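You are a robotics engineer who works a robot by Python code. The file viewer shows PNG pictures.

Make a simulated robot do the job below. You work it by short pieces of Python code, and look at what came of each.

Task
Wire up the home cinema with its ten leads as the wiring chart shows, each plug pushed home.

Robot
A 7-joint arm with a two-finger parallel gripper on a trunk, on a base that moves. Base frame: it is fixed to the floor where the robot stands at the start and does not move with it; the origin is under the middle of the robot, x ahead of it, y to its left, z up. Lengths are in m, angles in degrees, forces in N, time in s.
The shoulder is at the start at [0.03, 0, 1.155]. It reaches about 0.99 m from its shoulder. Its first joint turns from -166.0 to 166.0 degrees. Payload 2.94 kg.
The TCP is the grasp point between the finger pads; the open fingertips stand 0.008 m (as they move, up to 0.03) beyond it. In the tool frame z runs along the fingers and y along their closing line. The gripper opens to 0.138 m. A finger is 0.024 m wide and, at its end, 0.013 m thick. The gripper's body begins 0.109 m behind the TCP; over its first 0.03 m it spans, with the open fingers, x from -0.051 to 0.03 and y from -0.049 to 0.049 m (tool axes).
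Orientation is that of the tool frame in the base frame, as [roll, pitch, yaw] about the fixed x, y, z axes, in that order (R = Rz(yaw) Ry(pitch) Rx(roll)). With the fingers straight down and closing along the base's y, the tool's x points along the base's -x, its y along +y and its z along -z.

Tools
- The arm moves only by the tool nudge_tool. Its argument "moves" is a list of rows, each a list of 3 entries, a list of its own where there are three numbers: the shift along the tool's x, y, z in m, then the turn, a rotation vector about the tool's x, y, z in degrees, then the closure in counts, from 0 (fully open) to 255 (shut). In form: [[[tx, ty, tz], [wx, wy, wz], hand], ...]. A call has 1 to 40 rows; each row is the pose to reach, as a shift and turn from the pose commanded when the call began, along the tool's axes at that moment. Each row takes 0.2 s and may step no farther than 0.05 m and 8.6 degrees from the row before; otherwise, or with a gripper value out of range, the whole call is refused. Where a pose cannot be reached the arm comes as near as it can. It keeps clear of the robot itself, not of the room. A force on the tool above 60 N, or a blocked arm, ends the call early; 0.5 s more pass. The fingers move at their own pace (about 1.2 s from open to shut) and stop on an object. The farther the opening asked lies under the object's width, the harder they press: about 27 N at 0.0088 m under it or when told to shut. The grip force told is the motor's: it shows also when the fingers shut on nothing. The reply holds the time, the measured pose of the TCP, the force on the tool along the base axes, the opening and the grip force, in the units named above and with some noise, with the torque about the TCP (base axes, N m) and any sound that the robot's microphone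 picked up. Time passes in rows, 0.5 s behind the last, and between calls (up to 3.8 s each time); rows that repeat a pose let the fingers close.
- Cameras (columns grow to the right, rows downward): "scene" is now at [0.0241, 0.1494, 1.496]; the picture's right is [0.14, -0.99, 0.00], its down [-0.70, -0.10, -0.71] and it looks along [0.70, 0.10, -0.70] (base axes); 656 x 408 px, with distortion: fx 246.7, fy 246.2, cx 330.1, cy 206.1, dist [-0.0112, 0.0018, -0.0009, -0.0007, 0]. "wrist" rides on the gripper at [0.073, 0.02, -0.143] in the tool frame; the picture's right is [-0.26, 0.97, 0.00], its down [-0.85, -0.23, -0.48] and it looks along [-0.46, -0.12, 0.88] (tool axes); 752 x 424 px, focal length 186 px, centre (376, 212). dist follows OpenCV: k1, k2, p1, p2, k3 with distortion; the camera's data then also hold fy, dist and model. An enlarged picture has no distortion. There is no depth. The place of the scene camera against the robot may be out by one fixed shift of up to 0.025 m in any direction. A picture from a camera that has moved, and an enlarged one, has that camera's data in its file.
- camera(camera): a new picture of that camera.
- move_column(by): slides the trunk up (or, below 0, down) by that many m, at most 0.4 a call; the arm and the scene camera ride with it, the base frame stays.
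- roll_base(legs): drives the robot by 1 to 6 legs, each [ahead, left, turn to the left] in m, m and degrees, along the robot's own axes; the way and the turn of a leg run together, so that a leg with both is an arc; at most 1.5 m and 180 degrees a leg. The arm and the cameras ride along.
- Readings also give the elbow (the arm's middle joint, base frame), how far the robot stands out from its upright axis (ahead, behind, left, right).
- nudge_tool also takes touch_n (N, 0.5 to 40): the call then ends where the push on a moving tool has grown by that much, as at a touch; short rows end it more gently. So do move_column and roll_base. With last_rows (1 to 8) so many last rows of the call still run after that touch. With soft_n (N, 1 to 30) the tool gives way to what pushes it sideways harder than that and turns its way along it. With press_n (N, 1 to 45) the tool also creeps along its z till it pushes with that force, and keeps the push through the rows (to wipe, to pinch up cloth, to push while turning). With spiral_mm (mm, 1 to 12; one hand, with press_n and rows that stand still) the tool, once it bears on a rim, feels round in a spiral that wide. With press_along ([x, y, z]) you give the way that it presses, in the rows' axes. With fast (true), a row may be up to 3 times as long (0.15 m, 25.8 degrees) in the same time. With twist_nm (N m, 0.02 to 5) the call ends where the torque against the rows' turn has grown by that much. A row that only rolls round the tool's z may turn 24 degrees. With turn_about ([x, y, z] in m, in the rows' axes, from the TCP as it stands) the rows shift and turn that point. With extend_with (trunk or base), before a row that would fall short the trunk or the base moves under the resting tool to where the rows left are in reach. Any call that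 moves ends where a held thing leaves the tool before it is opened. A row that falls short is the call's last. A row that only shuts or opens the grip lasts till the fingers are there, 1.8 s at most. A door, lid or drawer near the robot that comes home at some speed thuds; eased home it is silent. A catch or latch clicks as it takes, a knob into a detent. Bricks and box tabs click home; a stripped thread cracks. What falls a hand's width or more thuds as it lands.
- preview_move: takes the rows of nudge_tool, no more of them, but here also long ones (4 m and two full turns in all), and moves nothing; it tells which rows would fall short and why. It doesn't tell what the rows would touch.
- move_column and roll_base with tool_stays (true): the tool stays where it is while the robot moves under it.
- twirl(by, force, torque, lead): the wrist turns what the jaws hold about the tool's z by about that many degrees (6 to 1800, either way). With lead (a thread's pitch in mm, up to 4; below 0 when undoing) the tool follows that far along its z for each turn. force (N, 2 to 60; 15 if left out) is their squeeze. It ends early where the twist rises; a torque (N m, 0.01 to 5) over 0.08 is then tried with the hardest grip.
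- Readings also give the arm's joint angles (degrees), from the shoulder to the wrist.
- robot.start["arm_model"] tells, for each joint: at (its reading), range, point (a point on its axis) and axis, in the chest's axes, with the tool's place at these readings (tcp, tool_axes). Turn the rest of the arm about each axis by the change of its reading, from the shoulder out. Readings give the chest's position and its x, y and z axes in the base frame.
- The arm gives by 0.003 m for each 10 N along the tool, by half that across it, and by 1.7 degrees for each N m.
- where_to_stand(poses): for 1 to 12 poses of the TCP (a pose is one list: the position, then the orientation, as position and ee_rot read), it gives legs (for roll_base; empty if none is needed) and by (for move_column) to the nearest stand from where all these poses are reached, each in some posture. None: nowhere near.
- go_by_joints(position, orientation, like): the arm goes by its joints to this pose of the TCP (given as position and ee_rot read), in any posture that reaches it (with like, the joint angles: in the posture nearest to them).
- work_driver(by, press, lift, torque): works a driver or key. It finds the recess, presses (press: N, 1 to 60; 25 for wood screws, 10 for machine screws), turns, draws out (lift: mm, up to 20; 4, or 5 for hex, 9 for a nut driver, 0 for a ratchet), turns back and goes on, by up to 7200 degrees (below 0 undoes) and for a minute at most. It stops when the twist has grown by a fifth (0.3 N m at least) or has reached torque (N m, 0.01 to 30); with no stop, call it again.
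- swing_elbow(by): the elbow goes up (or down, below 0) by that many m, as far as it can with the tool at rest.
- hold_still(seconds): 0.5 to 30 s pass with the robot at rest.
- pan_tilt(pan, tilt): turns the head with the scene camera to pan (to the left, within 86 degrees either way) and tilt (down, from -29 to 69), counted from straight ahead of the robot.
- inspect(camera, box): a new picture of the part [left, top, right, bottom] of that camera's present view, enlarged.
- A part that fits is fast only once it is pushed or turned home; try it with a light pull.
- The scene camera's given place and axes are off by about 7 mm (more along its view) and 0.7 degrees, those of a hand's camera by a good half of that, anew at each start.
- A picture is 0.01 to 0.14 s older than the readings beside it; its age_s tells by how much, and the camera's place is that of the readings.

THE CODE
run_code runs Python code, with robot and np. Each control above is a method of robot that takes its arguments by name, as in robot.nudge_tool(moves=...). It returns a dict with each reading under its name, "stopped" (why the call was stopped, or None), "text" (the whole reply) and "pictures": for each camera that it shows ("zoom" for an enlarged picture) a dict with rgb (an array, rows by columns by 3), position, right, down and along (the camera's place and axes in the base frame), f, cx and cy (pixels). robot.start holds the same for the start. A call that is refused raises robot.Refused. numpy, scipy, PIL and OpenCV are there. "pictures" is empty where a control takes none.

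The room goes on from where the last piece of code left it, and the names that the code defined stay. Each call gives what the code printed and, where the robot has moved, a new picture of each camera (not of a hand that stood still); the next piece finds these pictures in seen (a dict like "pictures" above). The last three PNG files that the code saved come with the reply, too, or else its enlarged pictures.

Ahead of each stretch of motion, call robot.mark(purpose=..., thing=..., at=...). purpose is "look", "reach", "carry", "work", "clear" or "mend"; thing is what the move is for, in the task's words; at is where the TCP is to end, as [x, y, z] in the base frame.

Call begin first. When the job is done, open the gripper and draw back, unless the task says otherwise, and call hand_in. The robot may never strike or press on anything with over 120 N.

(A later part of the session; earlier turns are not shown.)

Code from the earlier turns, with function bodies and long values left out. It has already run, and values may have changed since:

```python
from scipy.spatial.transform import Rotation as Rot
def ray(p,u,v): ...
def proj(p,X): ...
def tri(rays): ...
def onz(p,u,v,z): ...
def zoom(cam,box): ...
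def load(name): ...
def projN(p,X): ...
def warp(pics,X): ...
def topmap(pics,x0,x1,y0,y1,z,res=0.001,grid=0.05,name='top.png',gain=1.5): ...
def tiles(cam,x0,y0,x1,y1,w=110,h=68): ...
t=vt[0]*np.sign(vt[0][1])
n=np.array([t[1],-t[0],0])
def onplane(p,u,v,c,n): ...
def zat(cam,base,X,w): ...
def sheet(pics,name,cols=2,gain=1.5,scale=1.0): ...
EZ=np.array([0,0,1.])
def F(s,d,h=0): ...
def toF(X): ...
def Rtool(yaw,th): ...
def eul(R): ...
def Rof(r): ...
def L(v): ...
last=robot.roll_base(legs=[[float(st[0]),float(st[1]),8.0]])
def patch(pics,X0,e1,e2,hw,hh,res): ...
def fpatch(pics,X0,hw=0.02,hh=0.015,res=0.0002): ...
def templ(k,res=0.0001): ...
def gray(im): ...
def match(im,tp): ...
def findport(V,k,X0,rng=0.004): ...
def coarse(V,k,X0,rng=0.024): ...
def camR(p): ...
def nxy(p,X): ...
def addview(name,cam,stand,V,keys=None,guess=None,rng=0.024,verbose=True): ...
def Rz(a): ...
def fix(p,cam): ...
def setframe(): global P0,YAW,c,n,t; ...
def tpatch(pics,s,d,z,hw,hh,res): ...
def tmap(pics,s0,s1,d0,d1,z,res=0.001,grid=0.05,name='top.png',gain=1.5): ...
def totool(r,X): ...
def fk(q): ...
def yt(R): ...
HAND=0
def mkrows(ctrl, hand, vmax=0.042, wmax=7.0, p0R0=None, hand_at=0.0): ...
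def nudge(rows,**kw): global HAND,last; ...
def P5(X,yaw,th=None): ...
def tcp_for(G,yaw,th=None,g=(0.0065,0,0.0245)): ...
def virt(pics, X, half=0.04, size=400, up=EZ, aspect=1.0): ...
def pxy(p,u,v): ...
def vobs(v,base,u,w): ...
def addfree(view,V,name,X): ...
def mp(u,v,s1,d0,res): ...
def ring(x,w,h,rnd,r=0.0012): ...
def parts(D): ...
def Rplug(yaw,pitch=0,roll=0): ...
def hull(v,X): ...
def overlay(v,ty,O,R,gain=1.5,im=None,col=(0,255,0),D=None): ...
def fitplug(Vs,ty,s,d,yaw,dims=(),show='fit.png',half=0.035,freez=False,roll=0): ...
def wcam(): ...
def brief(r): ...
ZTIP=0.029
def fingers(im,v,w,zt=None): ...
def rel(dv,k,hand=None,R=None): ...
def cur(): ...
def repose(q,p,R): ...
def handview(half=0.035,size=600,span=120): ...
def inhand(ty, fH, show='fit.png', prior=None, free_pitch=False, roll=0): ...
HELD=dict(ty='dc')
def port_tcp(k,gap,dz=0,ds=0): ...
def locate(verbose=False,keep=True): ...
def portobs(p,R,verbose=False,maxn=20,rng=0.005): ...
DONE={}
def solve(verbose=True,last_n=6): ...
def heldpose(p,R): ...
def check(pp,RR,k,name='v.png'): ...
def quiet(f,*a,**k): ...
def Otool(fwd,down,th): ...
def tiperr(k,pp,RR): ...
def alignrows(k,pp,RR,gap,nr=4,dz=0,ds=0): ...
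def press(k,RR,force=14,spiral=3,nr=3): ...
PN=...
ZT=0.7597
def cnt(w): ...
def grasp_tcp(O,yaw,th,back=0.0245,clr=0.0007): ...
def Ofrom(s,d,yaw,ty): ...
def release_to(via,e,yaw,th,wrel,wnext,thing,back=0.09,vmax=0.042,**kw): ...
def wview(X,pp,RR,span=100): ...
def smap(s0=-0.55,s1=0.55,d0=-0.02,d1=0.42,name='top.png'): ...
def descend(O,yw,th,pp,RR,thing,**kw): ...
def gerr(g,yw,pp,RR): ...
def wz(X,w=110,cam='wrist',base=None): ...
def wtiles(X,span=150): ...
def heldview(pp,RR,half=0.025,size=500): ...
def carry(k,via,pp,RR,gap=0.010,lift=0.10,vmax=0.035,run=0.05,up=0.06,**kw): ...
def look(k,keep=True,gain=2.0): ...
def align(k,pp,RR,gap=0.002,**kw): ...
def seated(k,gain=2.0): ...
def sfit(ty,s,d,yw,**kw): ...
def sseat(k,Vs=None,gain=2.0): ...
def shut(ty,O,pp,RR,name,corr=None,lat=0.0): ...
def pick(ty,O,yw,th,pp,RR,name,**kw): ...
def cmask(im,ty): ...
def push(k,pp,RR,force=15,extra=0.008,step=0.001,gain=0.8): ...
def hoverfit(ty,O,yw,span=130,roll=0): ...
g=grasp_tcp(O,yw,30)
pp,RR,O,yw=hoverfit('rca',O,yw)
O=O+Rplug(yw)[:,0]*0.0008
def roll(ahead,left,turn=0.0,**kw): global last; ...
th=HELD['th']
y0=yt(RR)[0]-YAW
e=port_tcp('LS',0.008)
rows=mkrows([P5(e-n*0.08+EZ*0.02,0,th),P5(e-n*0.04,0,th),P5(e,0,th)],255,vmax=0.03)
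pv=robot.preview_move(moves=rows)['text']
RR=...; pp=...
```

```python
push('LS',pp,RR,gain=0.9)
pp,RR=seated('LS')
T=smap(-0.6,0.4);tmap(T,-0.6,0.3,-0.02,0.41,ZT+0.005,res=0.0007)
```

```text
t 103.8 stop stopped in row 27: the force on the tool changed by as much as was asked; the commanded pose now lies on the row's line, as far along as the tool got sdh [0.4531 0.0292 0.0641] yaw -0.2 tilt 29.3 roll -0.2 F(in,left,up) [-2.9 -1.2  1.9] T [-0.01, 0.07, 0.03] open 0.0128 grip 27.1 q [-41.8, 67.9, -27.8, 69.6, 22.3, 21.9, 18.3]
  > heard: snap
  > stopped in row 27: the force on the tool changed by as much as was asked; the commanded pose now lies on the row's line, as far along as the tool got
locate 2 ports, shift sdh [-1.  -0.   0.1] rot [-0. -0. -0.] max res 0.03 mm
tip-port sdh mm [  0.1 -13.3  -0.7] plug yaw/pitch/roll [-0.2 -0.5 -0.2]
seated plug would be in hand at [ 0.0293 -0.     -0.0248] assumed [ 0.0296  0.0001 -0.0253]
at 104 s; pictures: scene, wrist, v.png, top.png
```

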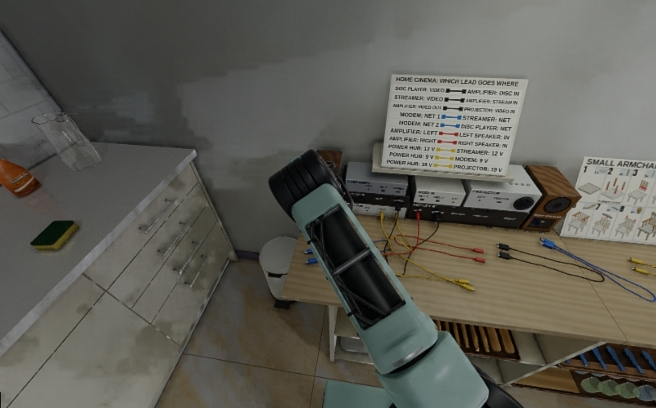

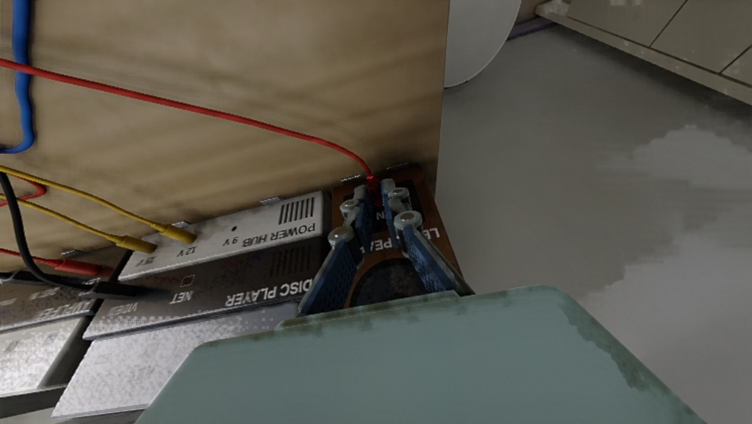

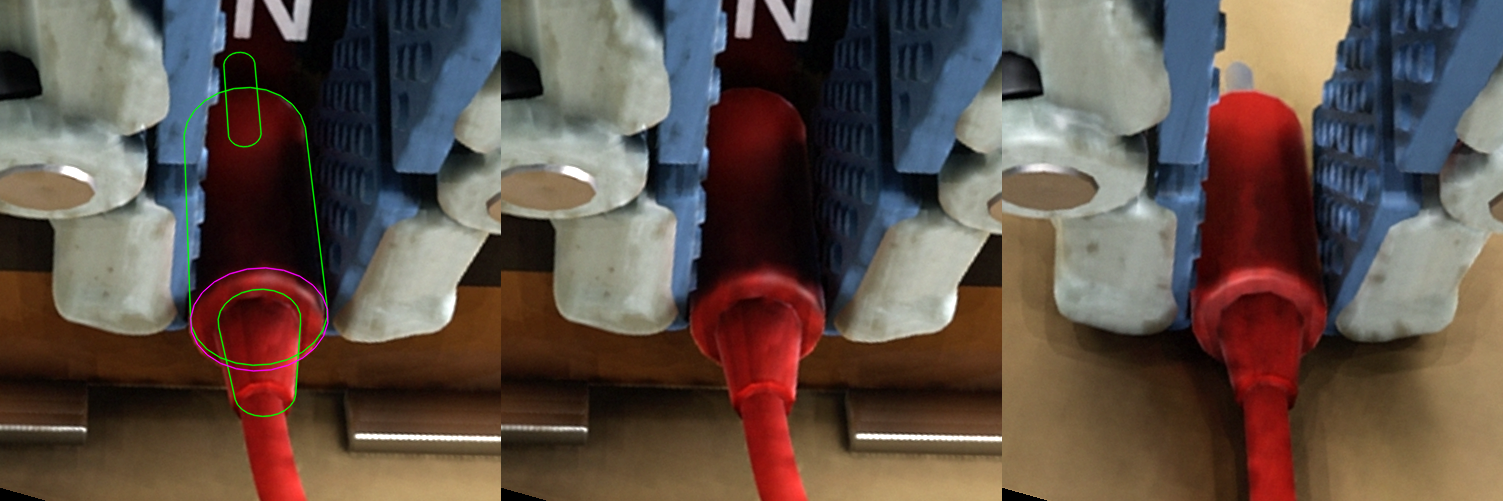

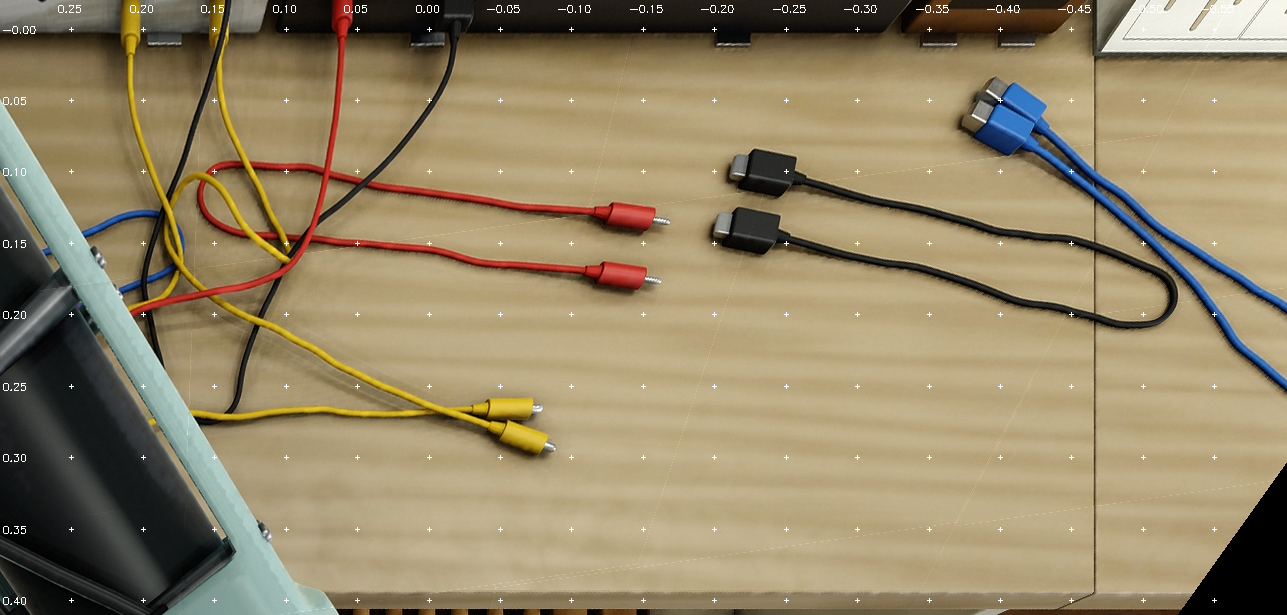

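```python
DONE['LS']='Ra'
def basevec(s,d):
    b=last['robot x, y, heading'];dv=F(s,d)[:2]-np.array(b[:2]);h=np.radians(b[2])
    return dv,dv@[np.cos(h),np.sin(h)],dv@[-np.sin(h),np.cos(h)]
dv,ah,lf=basevec(-0.155,0.718);print(ah,lf)
tgt=F(-0.44,0.13,0.19)-np.r_[dv,0]
p,R=cur();y0,t0=yt(R);y0-=YAW;h1=cnt(0.022);q1=p-R[:,2]*0.035
rows=mkrows([[P5(q1,y0,t0)],[P5(q1-R[:,2]*0.12,y0,t0),P5(tgt+t*0.15-n*0.05+EZ*0.02,40,30),P5(tgt,57,30)]],h1,vmax=0.046)
pv=robot.preview_move(moves=rows)['text'];print(len(rows),pv)
if 'every row' in pv:
    robot.mark(purpose='clear',thing='red lead',at=L(q1));nudge([[[0,0,0],[0,0,0],h1]])
    robot.mark(purpose='reach',thing='blue lead',at=L(F(-0.43,0.09,0.032)));nudge(rows)
    roll(ah,lf)
```

```text
0.01098966046674093 -0.3289479716706259
18 every row is in reach
t 104.5 stop None sdh [0.452  0.0276 0.065 ] yaw -0.2 tilt 29.8 roll -0.1 F(in,left,up) [0.2 0.2 0.2] T [-0.01, 0.01, -0.02] open 0.022 grip 0.0 q [-41.8, 67.7, -27.7, 70.1, 22.3, 21.1, 18.2]
  > mean force: [-1.36, -0.36, 0.39]
t 108.4 stop None sdh [-0.1128  0.1459  0.1867] yaw 57.6 tilt 30.6 roll -0.1 F(in,left,up) [0.  0.  0.6] T [0.01, 0.02, 0.04] open 0.022 grip 0.0 q [62.2, 62.2, 43.1, 66.6, -7.7, 62.0, -90.5]
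t 111.7 stop None sdh [-0.4422  0.1281  0.1871] yaw 57.4 tilt 30.5 roll -0.1 F(in,left,up) [0.6 0.1 0.2] T [0.01, 0.0, 0.03] open 0.022 grip 0.0 q [62.1, 62.1, 43.1, 66.7, -7.7, 61.7, -90.3]
base s,d [-0.1579  0.7234] heading 0.9632164454273093
at 112 s; pictures: scene, wrist
```

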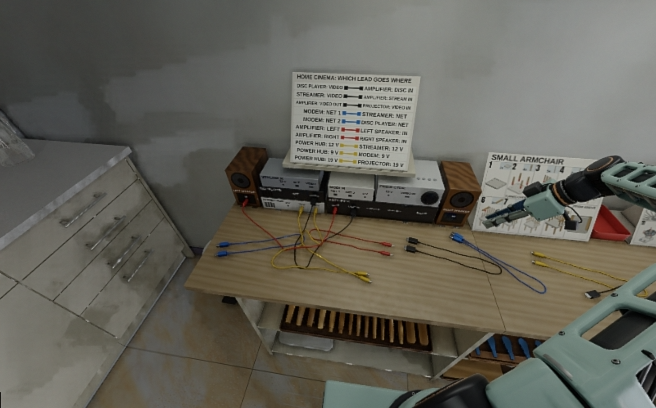

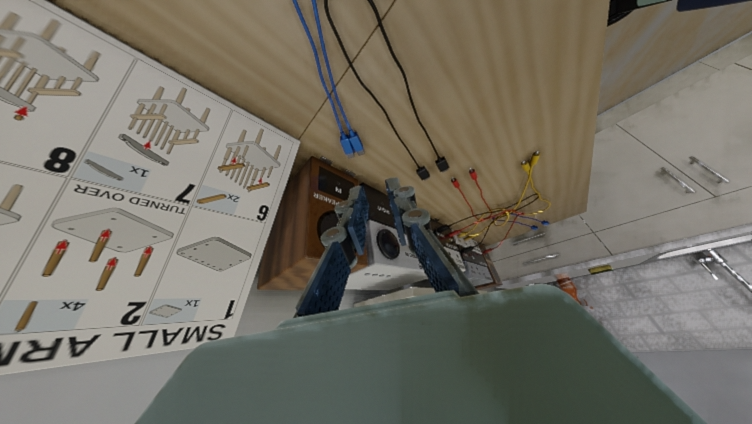

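```python
T=smap(-0.95,0.55);tmap(T,-0.95,0.55,-0.02,0.42,ZT+0.005,res=0.001)
pp,RR=locate(True)
Hh=wview(F(-0.42,0.08,0.006),pp,RR,120)
Sk=[fix(wz(F(-0.425,0.08,0.006),45,'scene'),'scene')]
a=tmap(Hh,-0.49,-0.36,0.02,0.14,ZT+0.00625,res=0.00022,grid=0.01,name=None);b=tmap(Sk,-0.49,-0.36,0.02,0.14,ZT+0.00625,res=0.00022,grid=0.01,name=None)
sheet([a,b],'fit.png',gain=1)
sheet([sseat(k)[0] for k in DONE],'v.png',cols=3,gain=1)
```

```text
{'RS': (0.91, [1.4, 1.2]), 'aR': (0.95, [1.8, 0.9]), 'pVID': (0.36, [2.1, 1.2])}
locate 2 ports, shift sdh [-1.1 -0.2 -1.3] rot [ 0.    0.01 -0.07] max res 0.05 mm
at 112 s; pictures: top.png, fit.png, v.png
```

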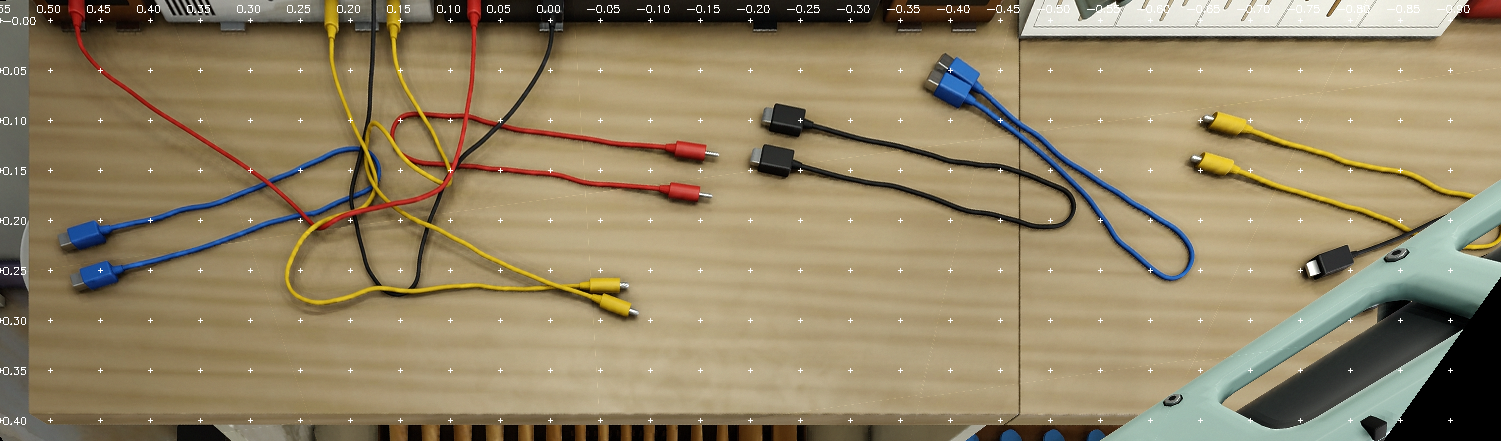

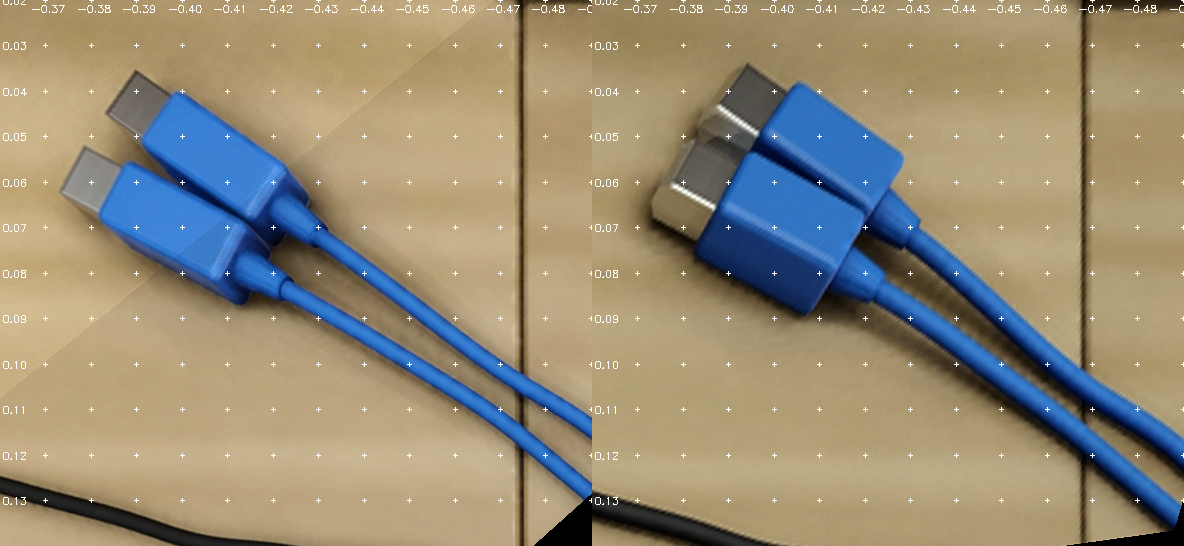

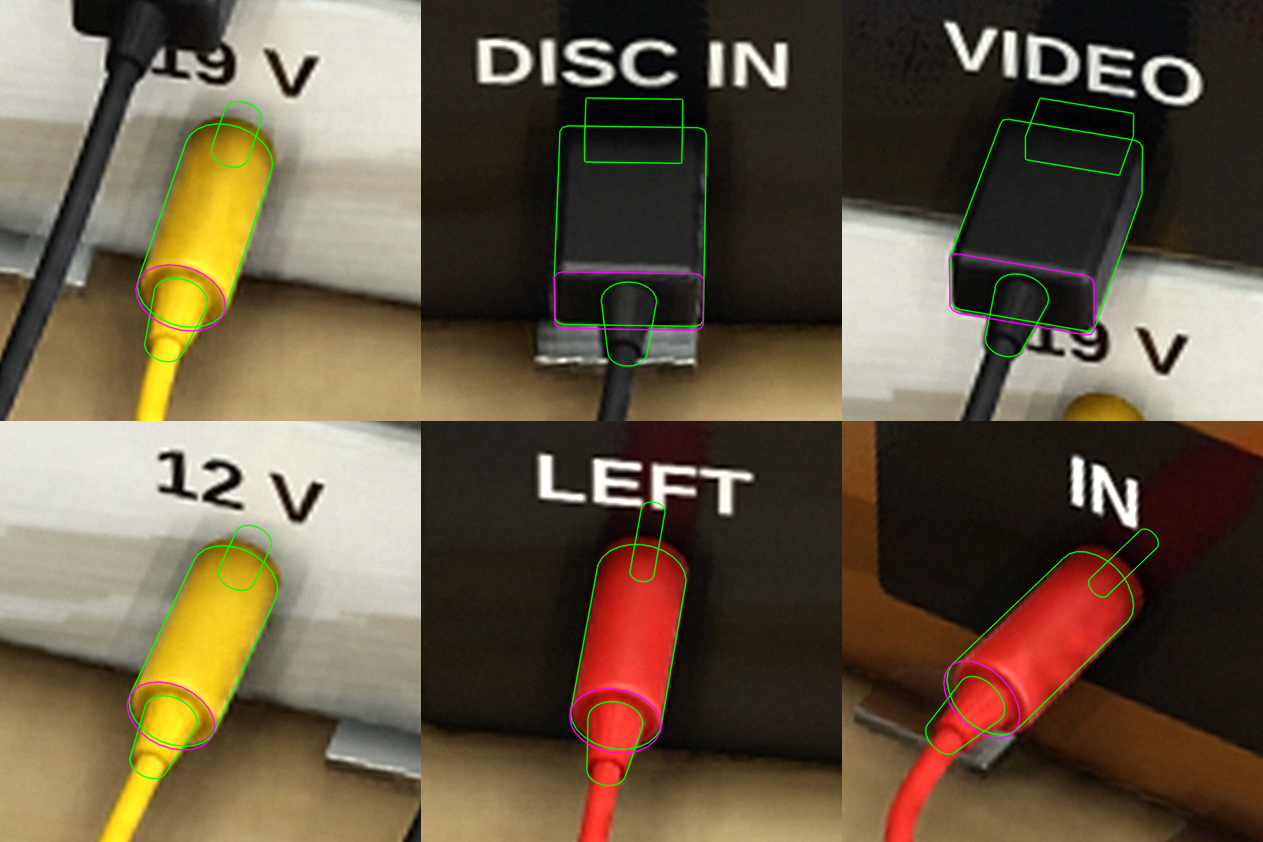

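```python
Sk=[fix(wz(F(-0.56,0.18,0.002),50,'scene'),'scene')]
im=tmap(Sk,-0.65,-0.49,0.11,0.27,ZT+0.002,res=0.0003,grid=0.02,name='top.png')
A0=F(-0.565,0.176,0.0)
def tcpA(A,yaw,th,x=0.012): return A-Rtool(YAW+yaw,th)@np.array([x,0,ZTIP])
g=tcpA(A0,57,4,0.0)
rows=mkrows([P5(g+EZ*0.10,57,10),P5(g+EZ*0.035,57,4)],cnt(0.018),p0R0=(pp,RR))
pv=robot.preview_move(moves=rows)['text'];print(pv)
end=tcpA(F(-0.62,0.205,0.004),57,4,0.0);print(robot.preview_move(moves=[[L(RR.T@(end-pp)),L(Rot.from_matrix(RR.T@Rtool(YAW+57,4)).as_rotvec(degrees=True)),HAND]])['text'])
if 'every row' in pv:
    robot.mark(purpose='reach',thing='blue lead, to part its two plugs',at=L(g));nudge(rows)
    pp,RR=locate();Hh=wview(A0,pp,RR,150)
    sheet([im,tmap(Hh,-0.65,-0.49,0.11,0.27,ZT+0.002,res=0.0003,grid=0.02,name=None)],'top.png',gain=1)
```

```text
every row is in reach
every row is in reach
t 113.7 stop None sdh [-0.5659  0.176   0.0639] yaw 57.1 tilt 4.3 roll -0.0 F(in,left,up) [ 0.2 -0.8 -0.4] T [0.04, -0.01, 0.01] open 0.0181 grip 0.2 q [52.8, 70.3, 25.6, 55.4, -23.3, 59.2, -86.9]
no ports
at 114 s; pictures: scene, wrist, top.png
```

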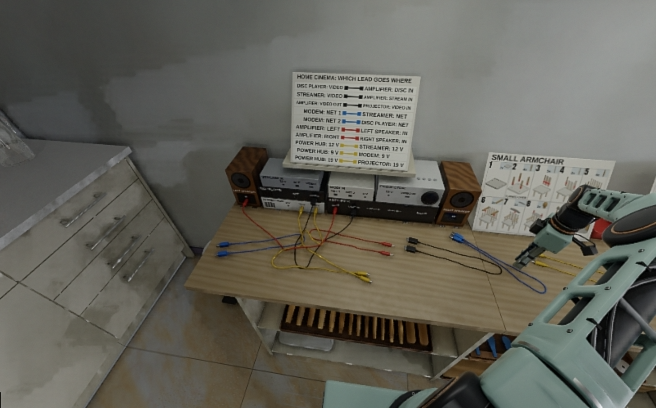

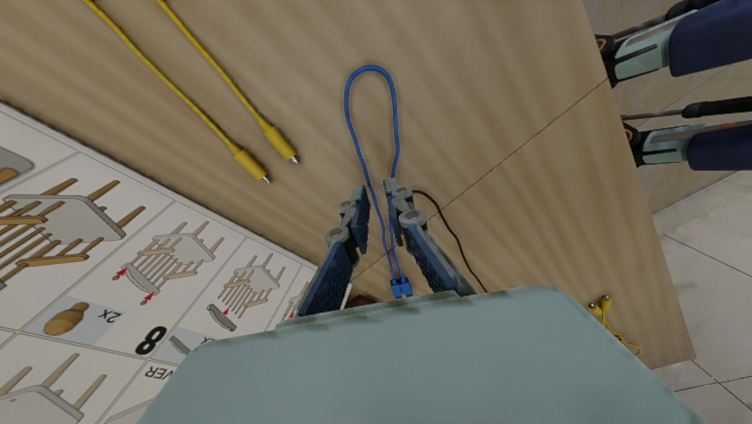

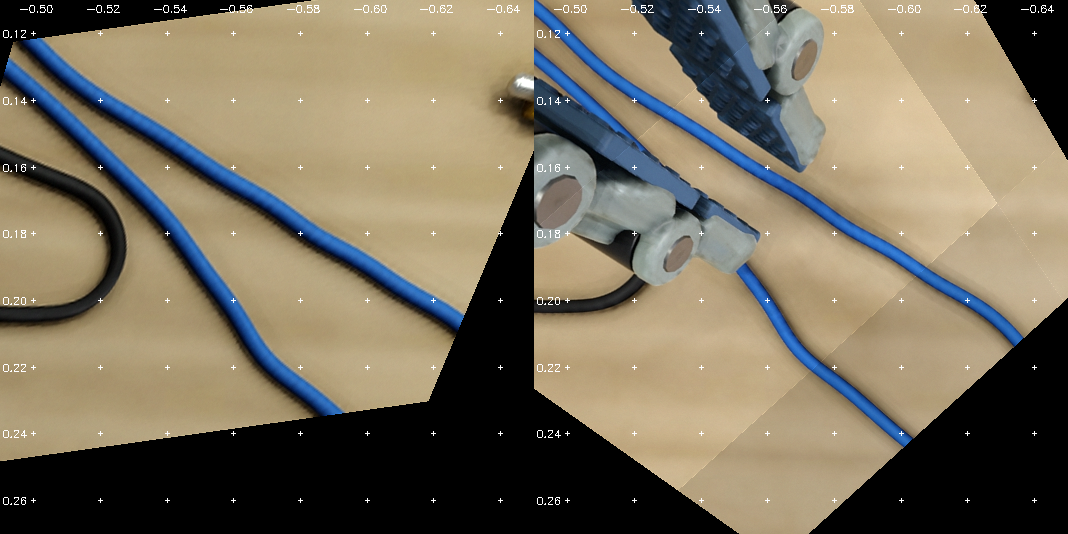

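```python
A0=F(-0.572,0.170,0.0006);g=tcpA(A0,57,4,0.0)
robot.mark(purpose='reach',thing='blue lead, to part its two plugs',at=L(g))
nudge(mkrows([P5(g+EZ*0.025,57,4),P5(g,57,4)],HAND,vmax=0.007),touch_n=5)
nudge([[[0,0,0],[0,0,0],255]])
pp,RR=cur();H,v=heldview(pp,RR);sheet([v],'v.png',cols=1)
```

```text
t 115.8 stop None sdh [-0.5725  0.1718  0.0301] yaw 57.1 tilt 3.6 roll 0.1 F(in,left,up) [-0.5  0.3 -0.8] T [0.0, 0.0, 0.01] open 0.0181 grip 0.0 q [51.2, 75.4, 24.6, 50.0, -23.8, 59.0, -87.6]
t 116.5 stop None sdh [-0.5725  0.1718  0.0303] yaw 57.1 tilt 3.6 roll 0.1 F(in,left,up) [ 0.6  0.  -0.3] T [-0.01, -0.01, 0.01] open 0.0 grip 26.8 q [51.2, 75.4, 24.6, 50.0, -23.8, 59.0, -87.6]
  > mean force: [0.12, -0.2, -0.2]
at 117 s; pictures: scene, wrist, v.png
```

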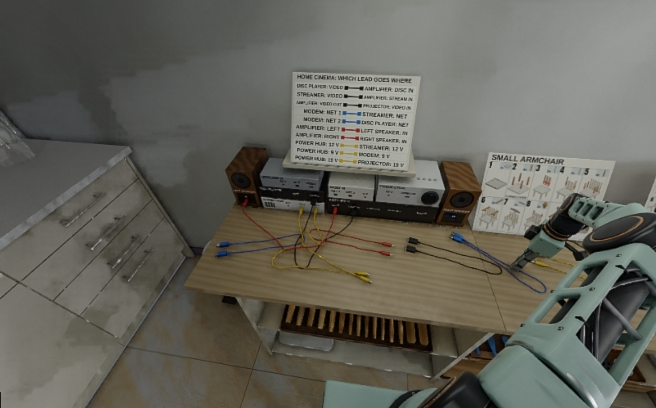

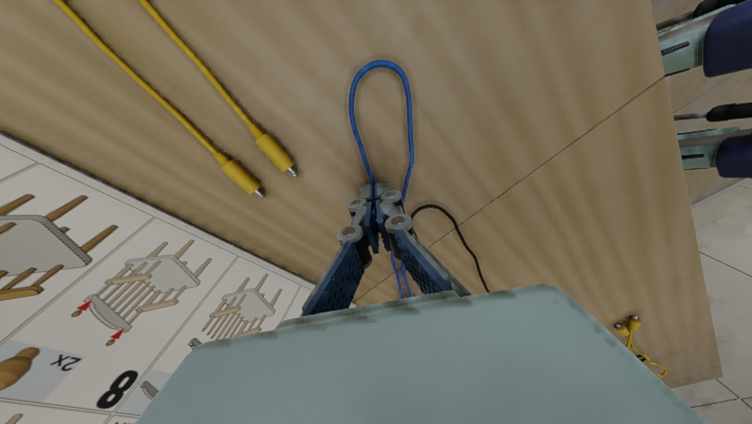

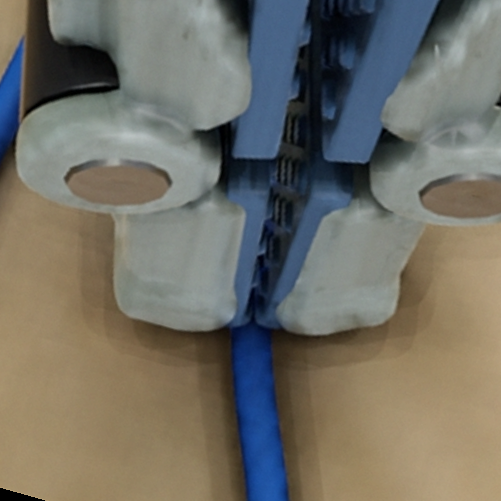

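```python
robot.mark(purpose='mend',thing='blue lead, to part its two plugs',at=L(pp-EZ*0.003))
h=cnt(0.013)
nudge([[[0,0,0],[0,0,0],h]]+rel(-EZ*0.007,7,hand=h),touch_n=4)
nudge([[[0,0,0],[0,0,0],255]])
pp,RR=cur();H,v=heldview(pp,RR);sheet([v],'v.png',cols=1)
```

```text
t 118.5 stop stopped in row 6: the force on the tool changed by as much as was asked; the commanded pose now lies on the row's line, as far along as the tool got sdh [-0.5725  0.1727  0.0294] yaw 57.1 tilt 3.6 roll -0.0 F(in,left,up) [-0.5  0.8  0.7] T [0.01, 0.01, 0.03] open 0.0132 grip 0.1 q [51.2, 75.5, 24.5, 50.0, -23.8, 58.9, -87.6]
  > stopped in row 6: the force on the tool changed by as much as was asked; the commanded pose now lies on the row's line, as far along as the tool got
t 119.3 stop None sdh [-0.5725  0.1728  0.0298] yaw 57.1 tilt 3.5 roll 0.0 F(in,left,up) [0.8 0.1 1.1] T [0.01, 0.02, -0.02] open 0.0016 grip 26.4 q [51.2, 75.4, 24.5, 50.1, -23.8, 58.9, -87.6]
  > mean force: [0.06, -0.08, 0.29]
at 119 s; pictures: scene, wrist, v.png
```

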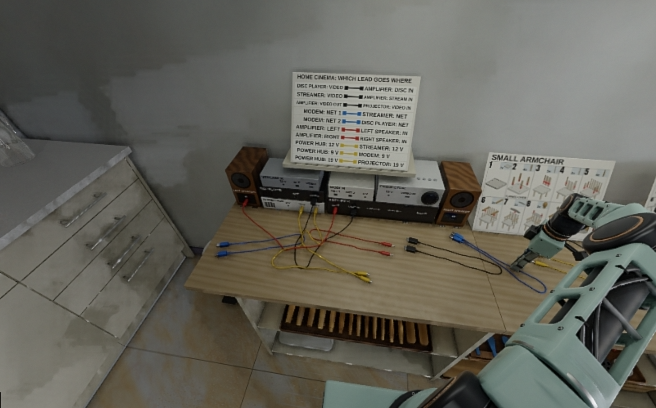

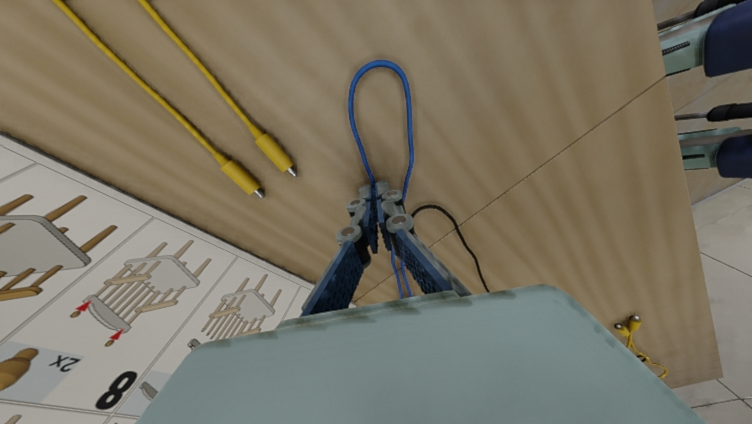

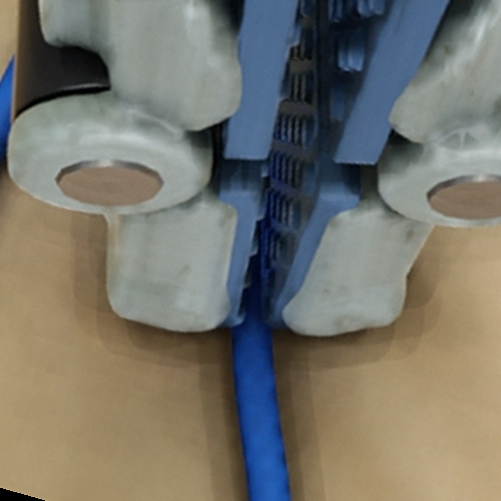

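```python
e=pp-Rplug(63)[:,0]*0.07+EZ*0.003
robot.mark(purpose='work',thing='blue lead, draw one plug clear of the other',at=L(e))
nudge(mkrows([P5(pp+EZ*0.004-Rplug(63)[:,0]*0.005,57,3.6),P5(e,57,3.6)],255,vmax=0.015))
Sk=[fix(wz(F(-0.46,0.10,0.006),70,'scene'),'scene')]
tmap(Sk,-0.58,-0.36,0.02,0.2,ZT+0.00625,res=0.0003,grid=0.02);
```

```text
t 121.2 stop None sdh [-0.6356  0.2041  0.0317] yaw 57.1 tilt 3.6 roll 0.1 F(in,left,up) [-0.4 -0.5  0.3] T [0.01, 0.0, 0.01] open 0.0016 grip 26.8 q [55.1, 79.7, 24.7, 39.9, -23.2, 64.4, -95.5]
at 121 s; pictures: scene, wrist, top.png
```

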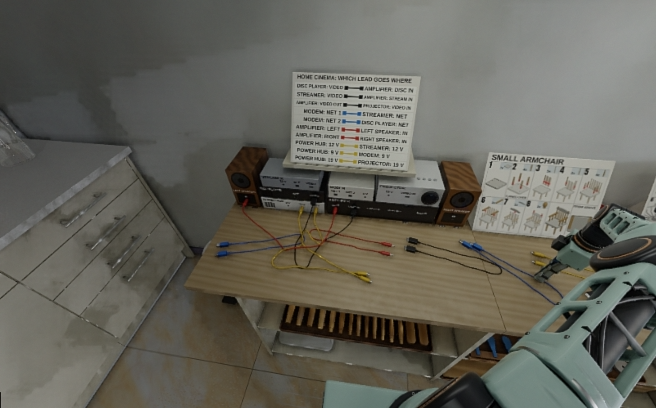

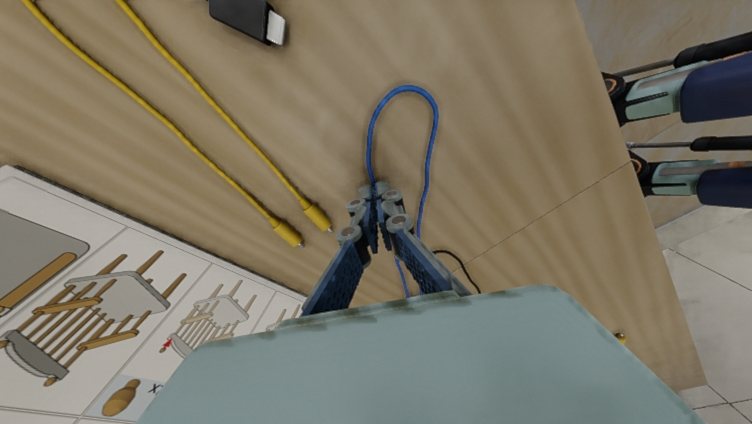

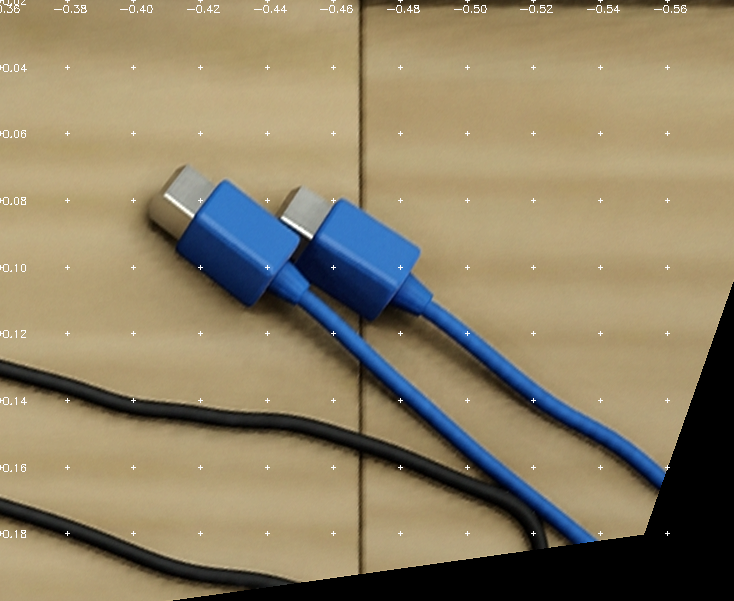

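```python
pp,RR=cur();e=pp-Rplug(85)[:,0]*0.035+EZ*0.035
rows=mkrows([P5(pp+EZ*0.03-Rplug(85)[:,0]*0.01,57,3.6),P5(e,57,3.6)],255,vmax=0.012)
pv=robot.preview_move(moves=rows)['text'];print(pv)
if 'every row' in pv:
    robot.mark(purpose='work',thing='blue lead, draw one plug clear of the other',at=L(e));nudge(rows)
Sk=[fix(wz(F(-0.48,0.11,0.006),70,'scene'),'scene')]
tmap(Sk,-0.60,-0.38,0.02,0.2,ZT+0.00625,res=0.0003,grid=0.02);
```

```text
every row is in reach
t 123.8 stop None sdh [-0.6698  0.2073  0.0674] yaw 56.5 tilt 3.6 roll 0.1 F(in,left,up) [ 0.3 -0.  -0.4] T [0.02, 0.01, -0.01] open 0.0016 grip 26.7 q [53.5, 84.9, 25.1, 21.5, -22.2, 76.3, -100.7]
at 124 s; pictures: scene, wrist, top.png
```

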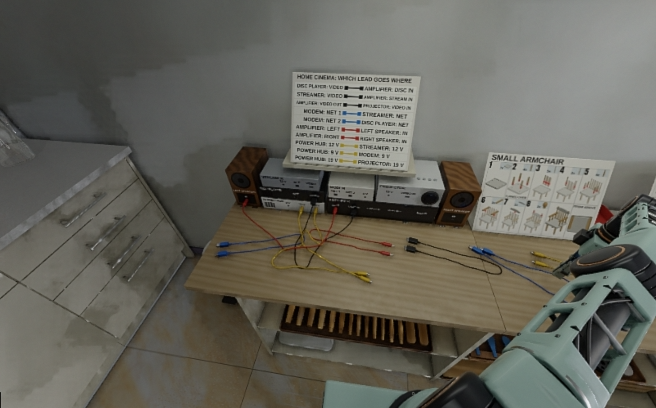

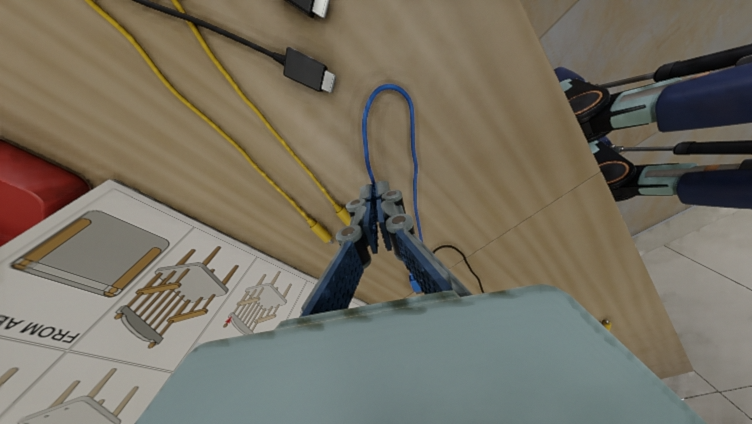

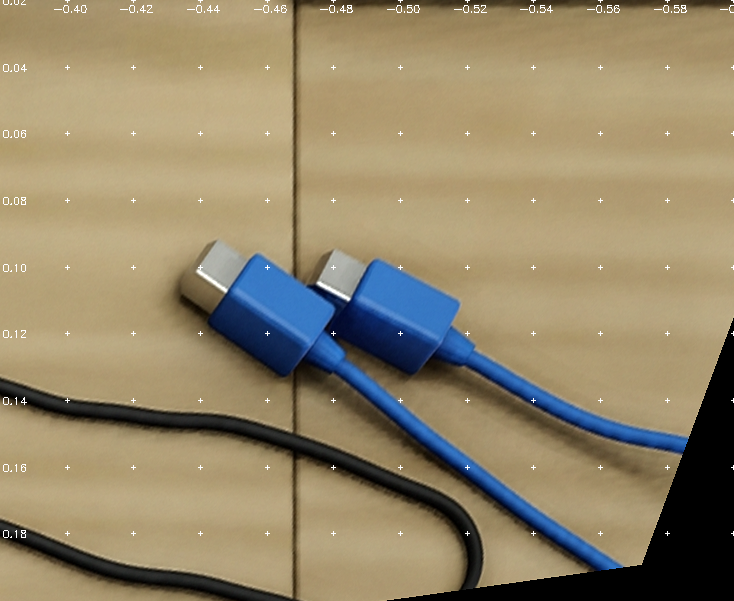

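```python
pp,RR=cur();e=pp-EZ*0.028+n*0.004
robot.mark(purpose='clear',thing='blue lead',at=L(e))
rows=mkrows([P5(e,56.5,3.6)],255,vmax=0.015);rows.append([rows[-1][0],rows[-1][1],cnt(0.016)]);nudge(rows)
Sk=[fix(wz(F(-0.48,0.11,0.006),70,'scene'),'scene')]
tmap(Sk,-0.60,-0.38,0.02,0.2,ZT+0.00625,res=0.0003,grid=0.02)
yw=62;O=Ofrom(-0.498,0.115,yw,'net');g=grasp_tcp(O,yw,30);pp,RR=cur()
rows=mkrows([P5(pp+EZ*0.09,57,3.6),P5(g+EZ*0.09,yw,28),P5(g+EZ*0.035,yw,30)],cnt(0.024))
pv=robot.preview_move(moves=rows)['text'];print(pv)
if 'every row' in pv:
    robot.mark(purpose='reach',thing='blue lead',at=L(g));nudge(rows)
    pp,RR=locate();Hh=wview(O,pp,RR,130)
    tmap(Hh,-0.56,-0.42,0.07,0.18,ZT+0.00625,res=0.0002,grid=0.01,name='fit.png')
```

```text
t 125.4 stop None sdh [-0.669   0.2043  0.0382] yaw 56.6 tilt 3.9 roll -0.2 F(in,left,up) [ 0.1 -0.   0.1] T [0.01, 0.0, -0.01] open 0.0164 grip 0.1 q [51.0, 92.5, 26.2, 9.3, -22.8, 79.7, -103.1]
every row is in reach
t 127.5 stop None sdh [-0.5112  0.12    0.0675] yaw 62.2 tilt 30.2 roll 0.1 F(in,left,up) [-0.4 -0.1 -0.4] T [-0.02, -0.01, 0.01] open 0.0238 grip 0.1 q [54.0, 84.0, 36.3, 33.7, -7.8, 74.2, -104.5]
locate 2 ports, shift sdh [ 0.2  0.2 -1.3] rot [-0.04  0.01 -0.01] max res 0.02 mm
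at 128 s; pictures: scene, wrist, top.png, fit.png
```

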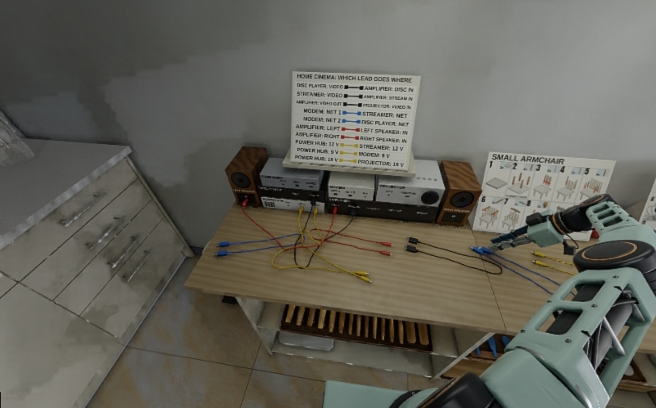

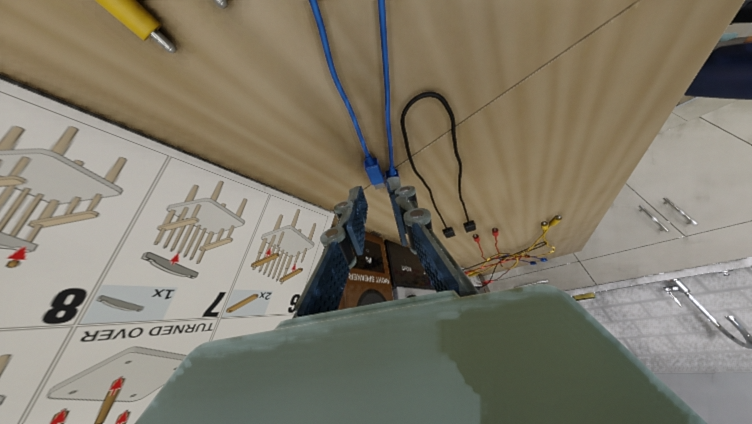

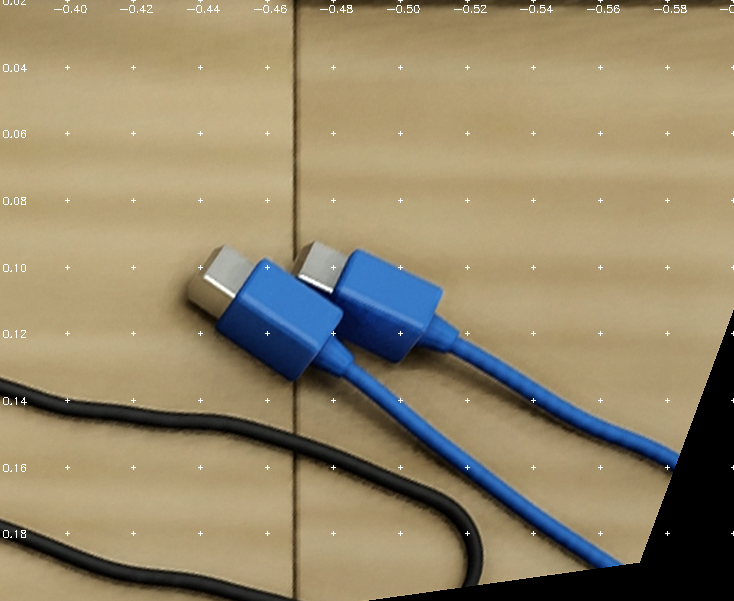

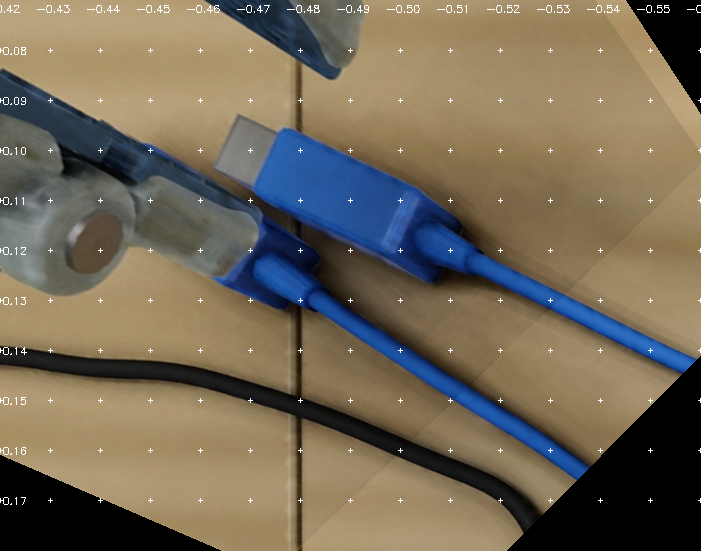

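```python
O,yw,ims=fitplug([Hh],'net',-0.491,0.111,64,show=None,half=0.03)
O=O+Rplug(yw)[:,0]*0.0005
g=grasp_tcp(O,yw,30);u=Rplug(yw)[:,0];lft=Rplug(yw)[:,1]
g0=g-u*0.024-lft*0.0065
robot.mark(purpose='reach',thing='blue lead',at=L(g))
nudge(mkrows([[P5(g0+EZ*0.03,yw,30),P5(g0+EZ*0.0005,yw,30)],[P5(g-u*0.022+lft*0.002+EZ*0.0005,yw,30),P5(g-u*0.015+lft*0.001,yw,30),P5(g,yw,30)]],cnt(0.030),vmax=0.005,p0R0=(pp,RR)),touch_n=8)
pp,RR=locate(keep=False);gerr(g,yw,pp,RR)
H,v=heldview(pp,RR,0.035,600);sheet([ims[0],overlay(v,'net',O,Rplug(yw),gain=1.6)],'v.png',gain=1)
Sk=[fix(wz(F(-0.48,0.11,0.006),70,'scene'),'scene')]
tmap(Sk,-0.56,-0.40,0.05,0.18,ZT+0.00625,res=0.0003,grid=0.02);
```

```text
net centre [-0.4919  0.1114  0.0062] yaw 64.4 {}
t 129.4 stop None sdh [-0.5257  0.1225  0.0489] yaw 63.8 tilt 29.9 roll -0.1 F(in,left,up) [-0.2  0.2 -0.6] T [0.01, -0.03, 0.01] open 0.0295 grip 0.1 q [48.9, 93.4, 35.4, 13.6, -7.5, 84.0, -108.9]
  > out of reach, approached as far as the arm can: row 7 (row 7: the arm is stretched; short by 0.004 m and 0.0 degrees)
locate 2 ports, shift sdh [-0.  -0.3 -0.1] rot [-0.03 -0.   -0.  ] max res 0.02 mm
grasp err (along,left,up) mm [-22.   -4.9  17. ] A over table 17.6
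at 129 s; pictures: scene, wrist, v.png, top.png
```

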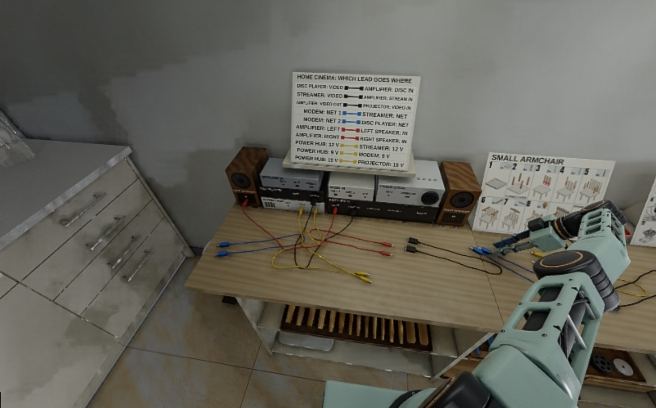

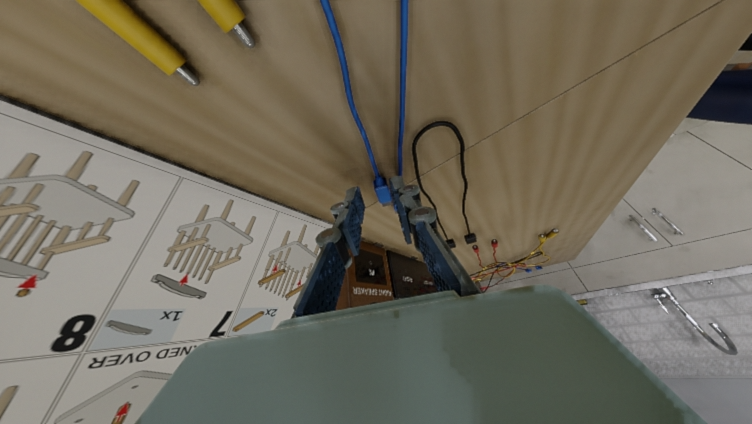

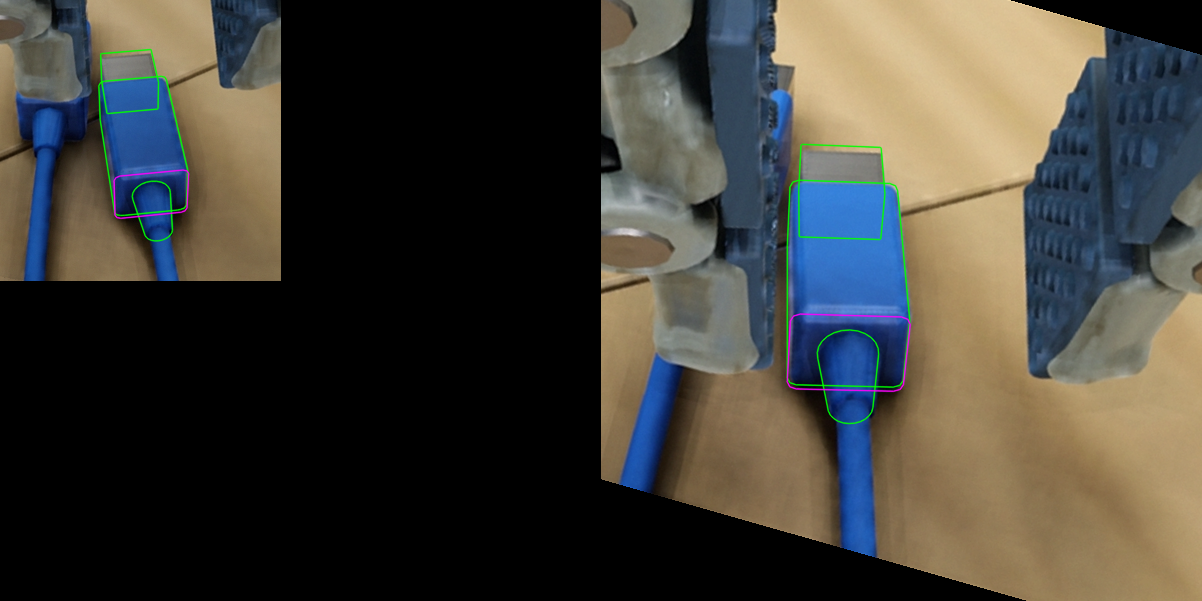

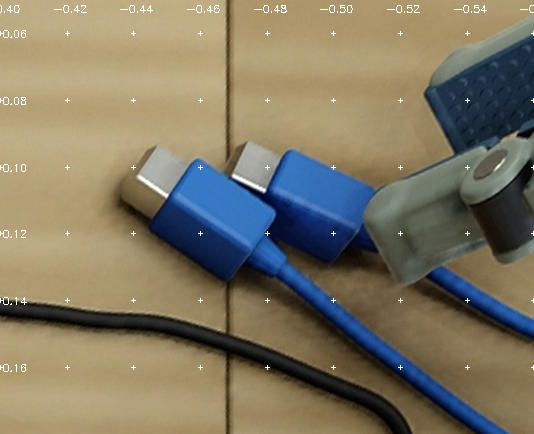

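```python
robot.mark(purpose='reach',thing='blue lead',at=L(g))
roll(0.003,-0.04,tool_stays=True)
pp,RR=locate(keep=False);gerr(g0,yw,pp,RR)
Hh=wview(O,pp,RR,130);q=toF(O-u*0.015)
O2,yw2,ims=fitplug([Hh],'net',q[0],q[1],yw,show=None,half=0.03);print(Rplug(yw).T@(O2-O))
rows=mkrows([[P5(g0+EZ*0.012,yw,30),P5(g0+EZ*0.0005,yw,30)],[P5(g-u*0.022+lft*0.002+EZ*0.0005,yw,30),P5(g-u*0.015+lft*0.001,yw,30),P5(g,yw,30)]],cnt(0.030),vmax=0.005,p0R0=(pp,RR))
pv=robot.preview_move(moves=rows)['text'];print(pv)
if 'every row' in pv and abs((O2-O)@lft)<0.002:
    nudge(rows,touch_n=8)
    pp,RR=locate(keep=False);gerr(g,yw,pp,RR)
H,v=heldview(pp,RR,0.035,600);sheet([overlay(v,'net',O,Rplug(yw),gain=1.6)],'v.png',gain=1,cols=1)
Sk=[fix(wz(F(-0.48,0.11,0.006),70,'scene'),'scene')]
tmap(Sk,-0.56,-0.40,0.05,0.18,ZT+0.00625,res=0.0003,grid=0.02);
```

```text
t 130.9 stop None sdh [-0.5241  0.123   0.0512] yaw 63.8 tilt 30.0 roll -0.1 F(in,left,up) [-0.  -0.2 -0.2] T [-0.05, 0.02, -0.02] open 0.0295 grip 0.1 q [55.7, 81.4, 36.2, 44.5, -8.1, 67.1, -105.0]
base s,d [-0.2013  0.7138] heading 0.8632164454273097
locate 2 ports, shift sdh [-0.1 -0.4 -2. ] rot [-0.06  0.01 -0.03] max res 0.03 mm
grasp err (along,left,up) mm [ 3.2  2.7 17.3] A over table 18.0
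net centre [-0.4914  0.1111  0.0062] yaw 64.5 {}
[ 0.0002 -0.      0.    ]
every row is in reach
t 133.8 stop None sdh [-0.5039  0.1174  0.032 ] yaw 64.3 tilt 30.0 roll -0.1 F(in,left,up) [-0.4 -0.3  0.2] T [0.04, -0.02, 0.02] open 0.0295 grip 0.0 q [54.8, 81.9, 36.0, 47.2, -8.1, 63.8, -104.5]
locate 2 ports, shift sdh [ 0.  -0.4 -0.5] rot [-0.06 -0.   -0.  ] max res 0.04 mm
grasp err (along,left,up) mm [-0.1 -0.2 -0.3] A over table 0.3
at 134 s; pictures: scene, wrist, v.png, top.png
```

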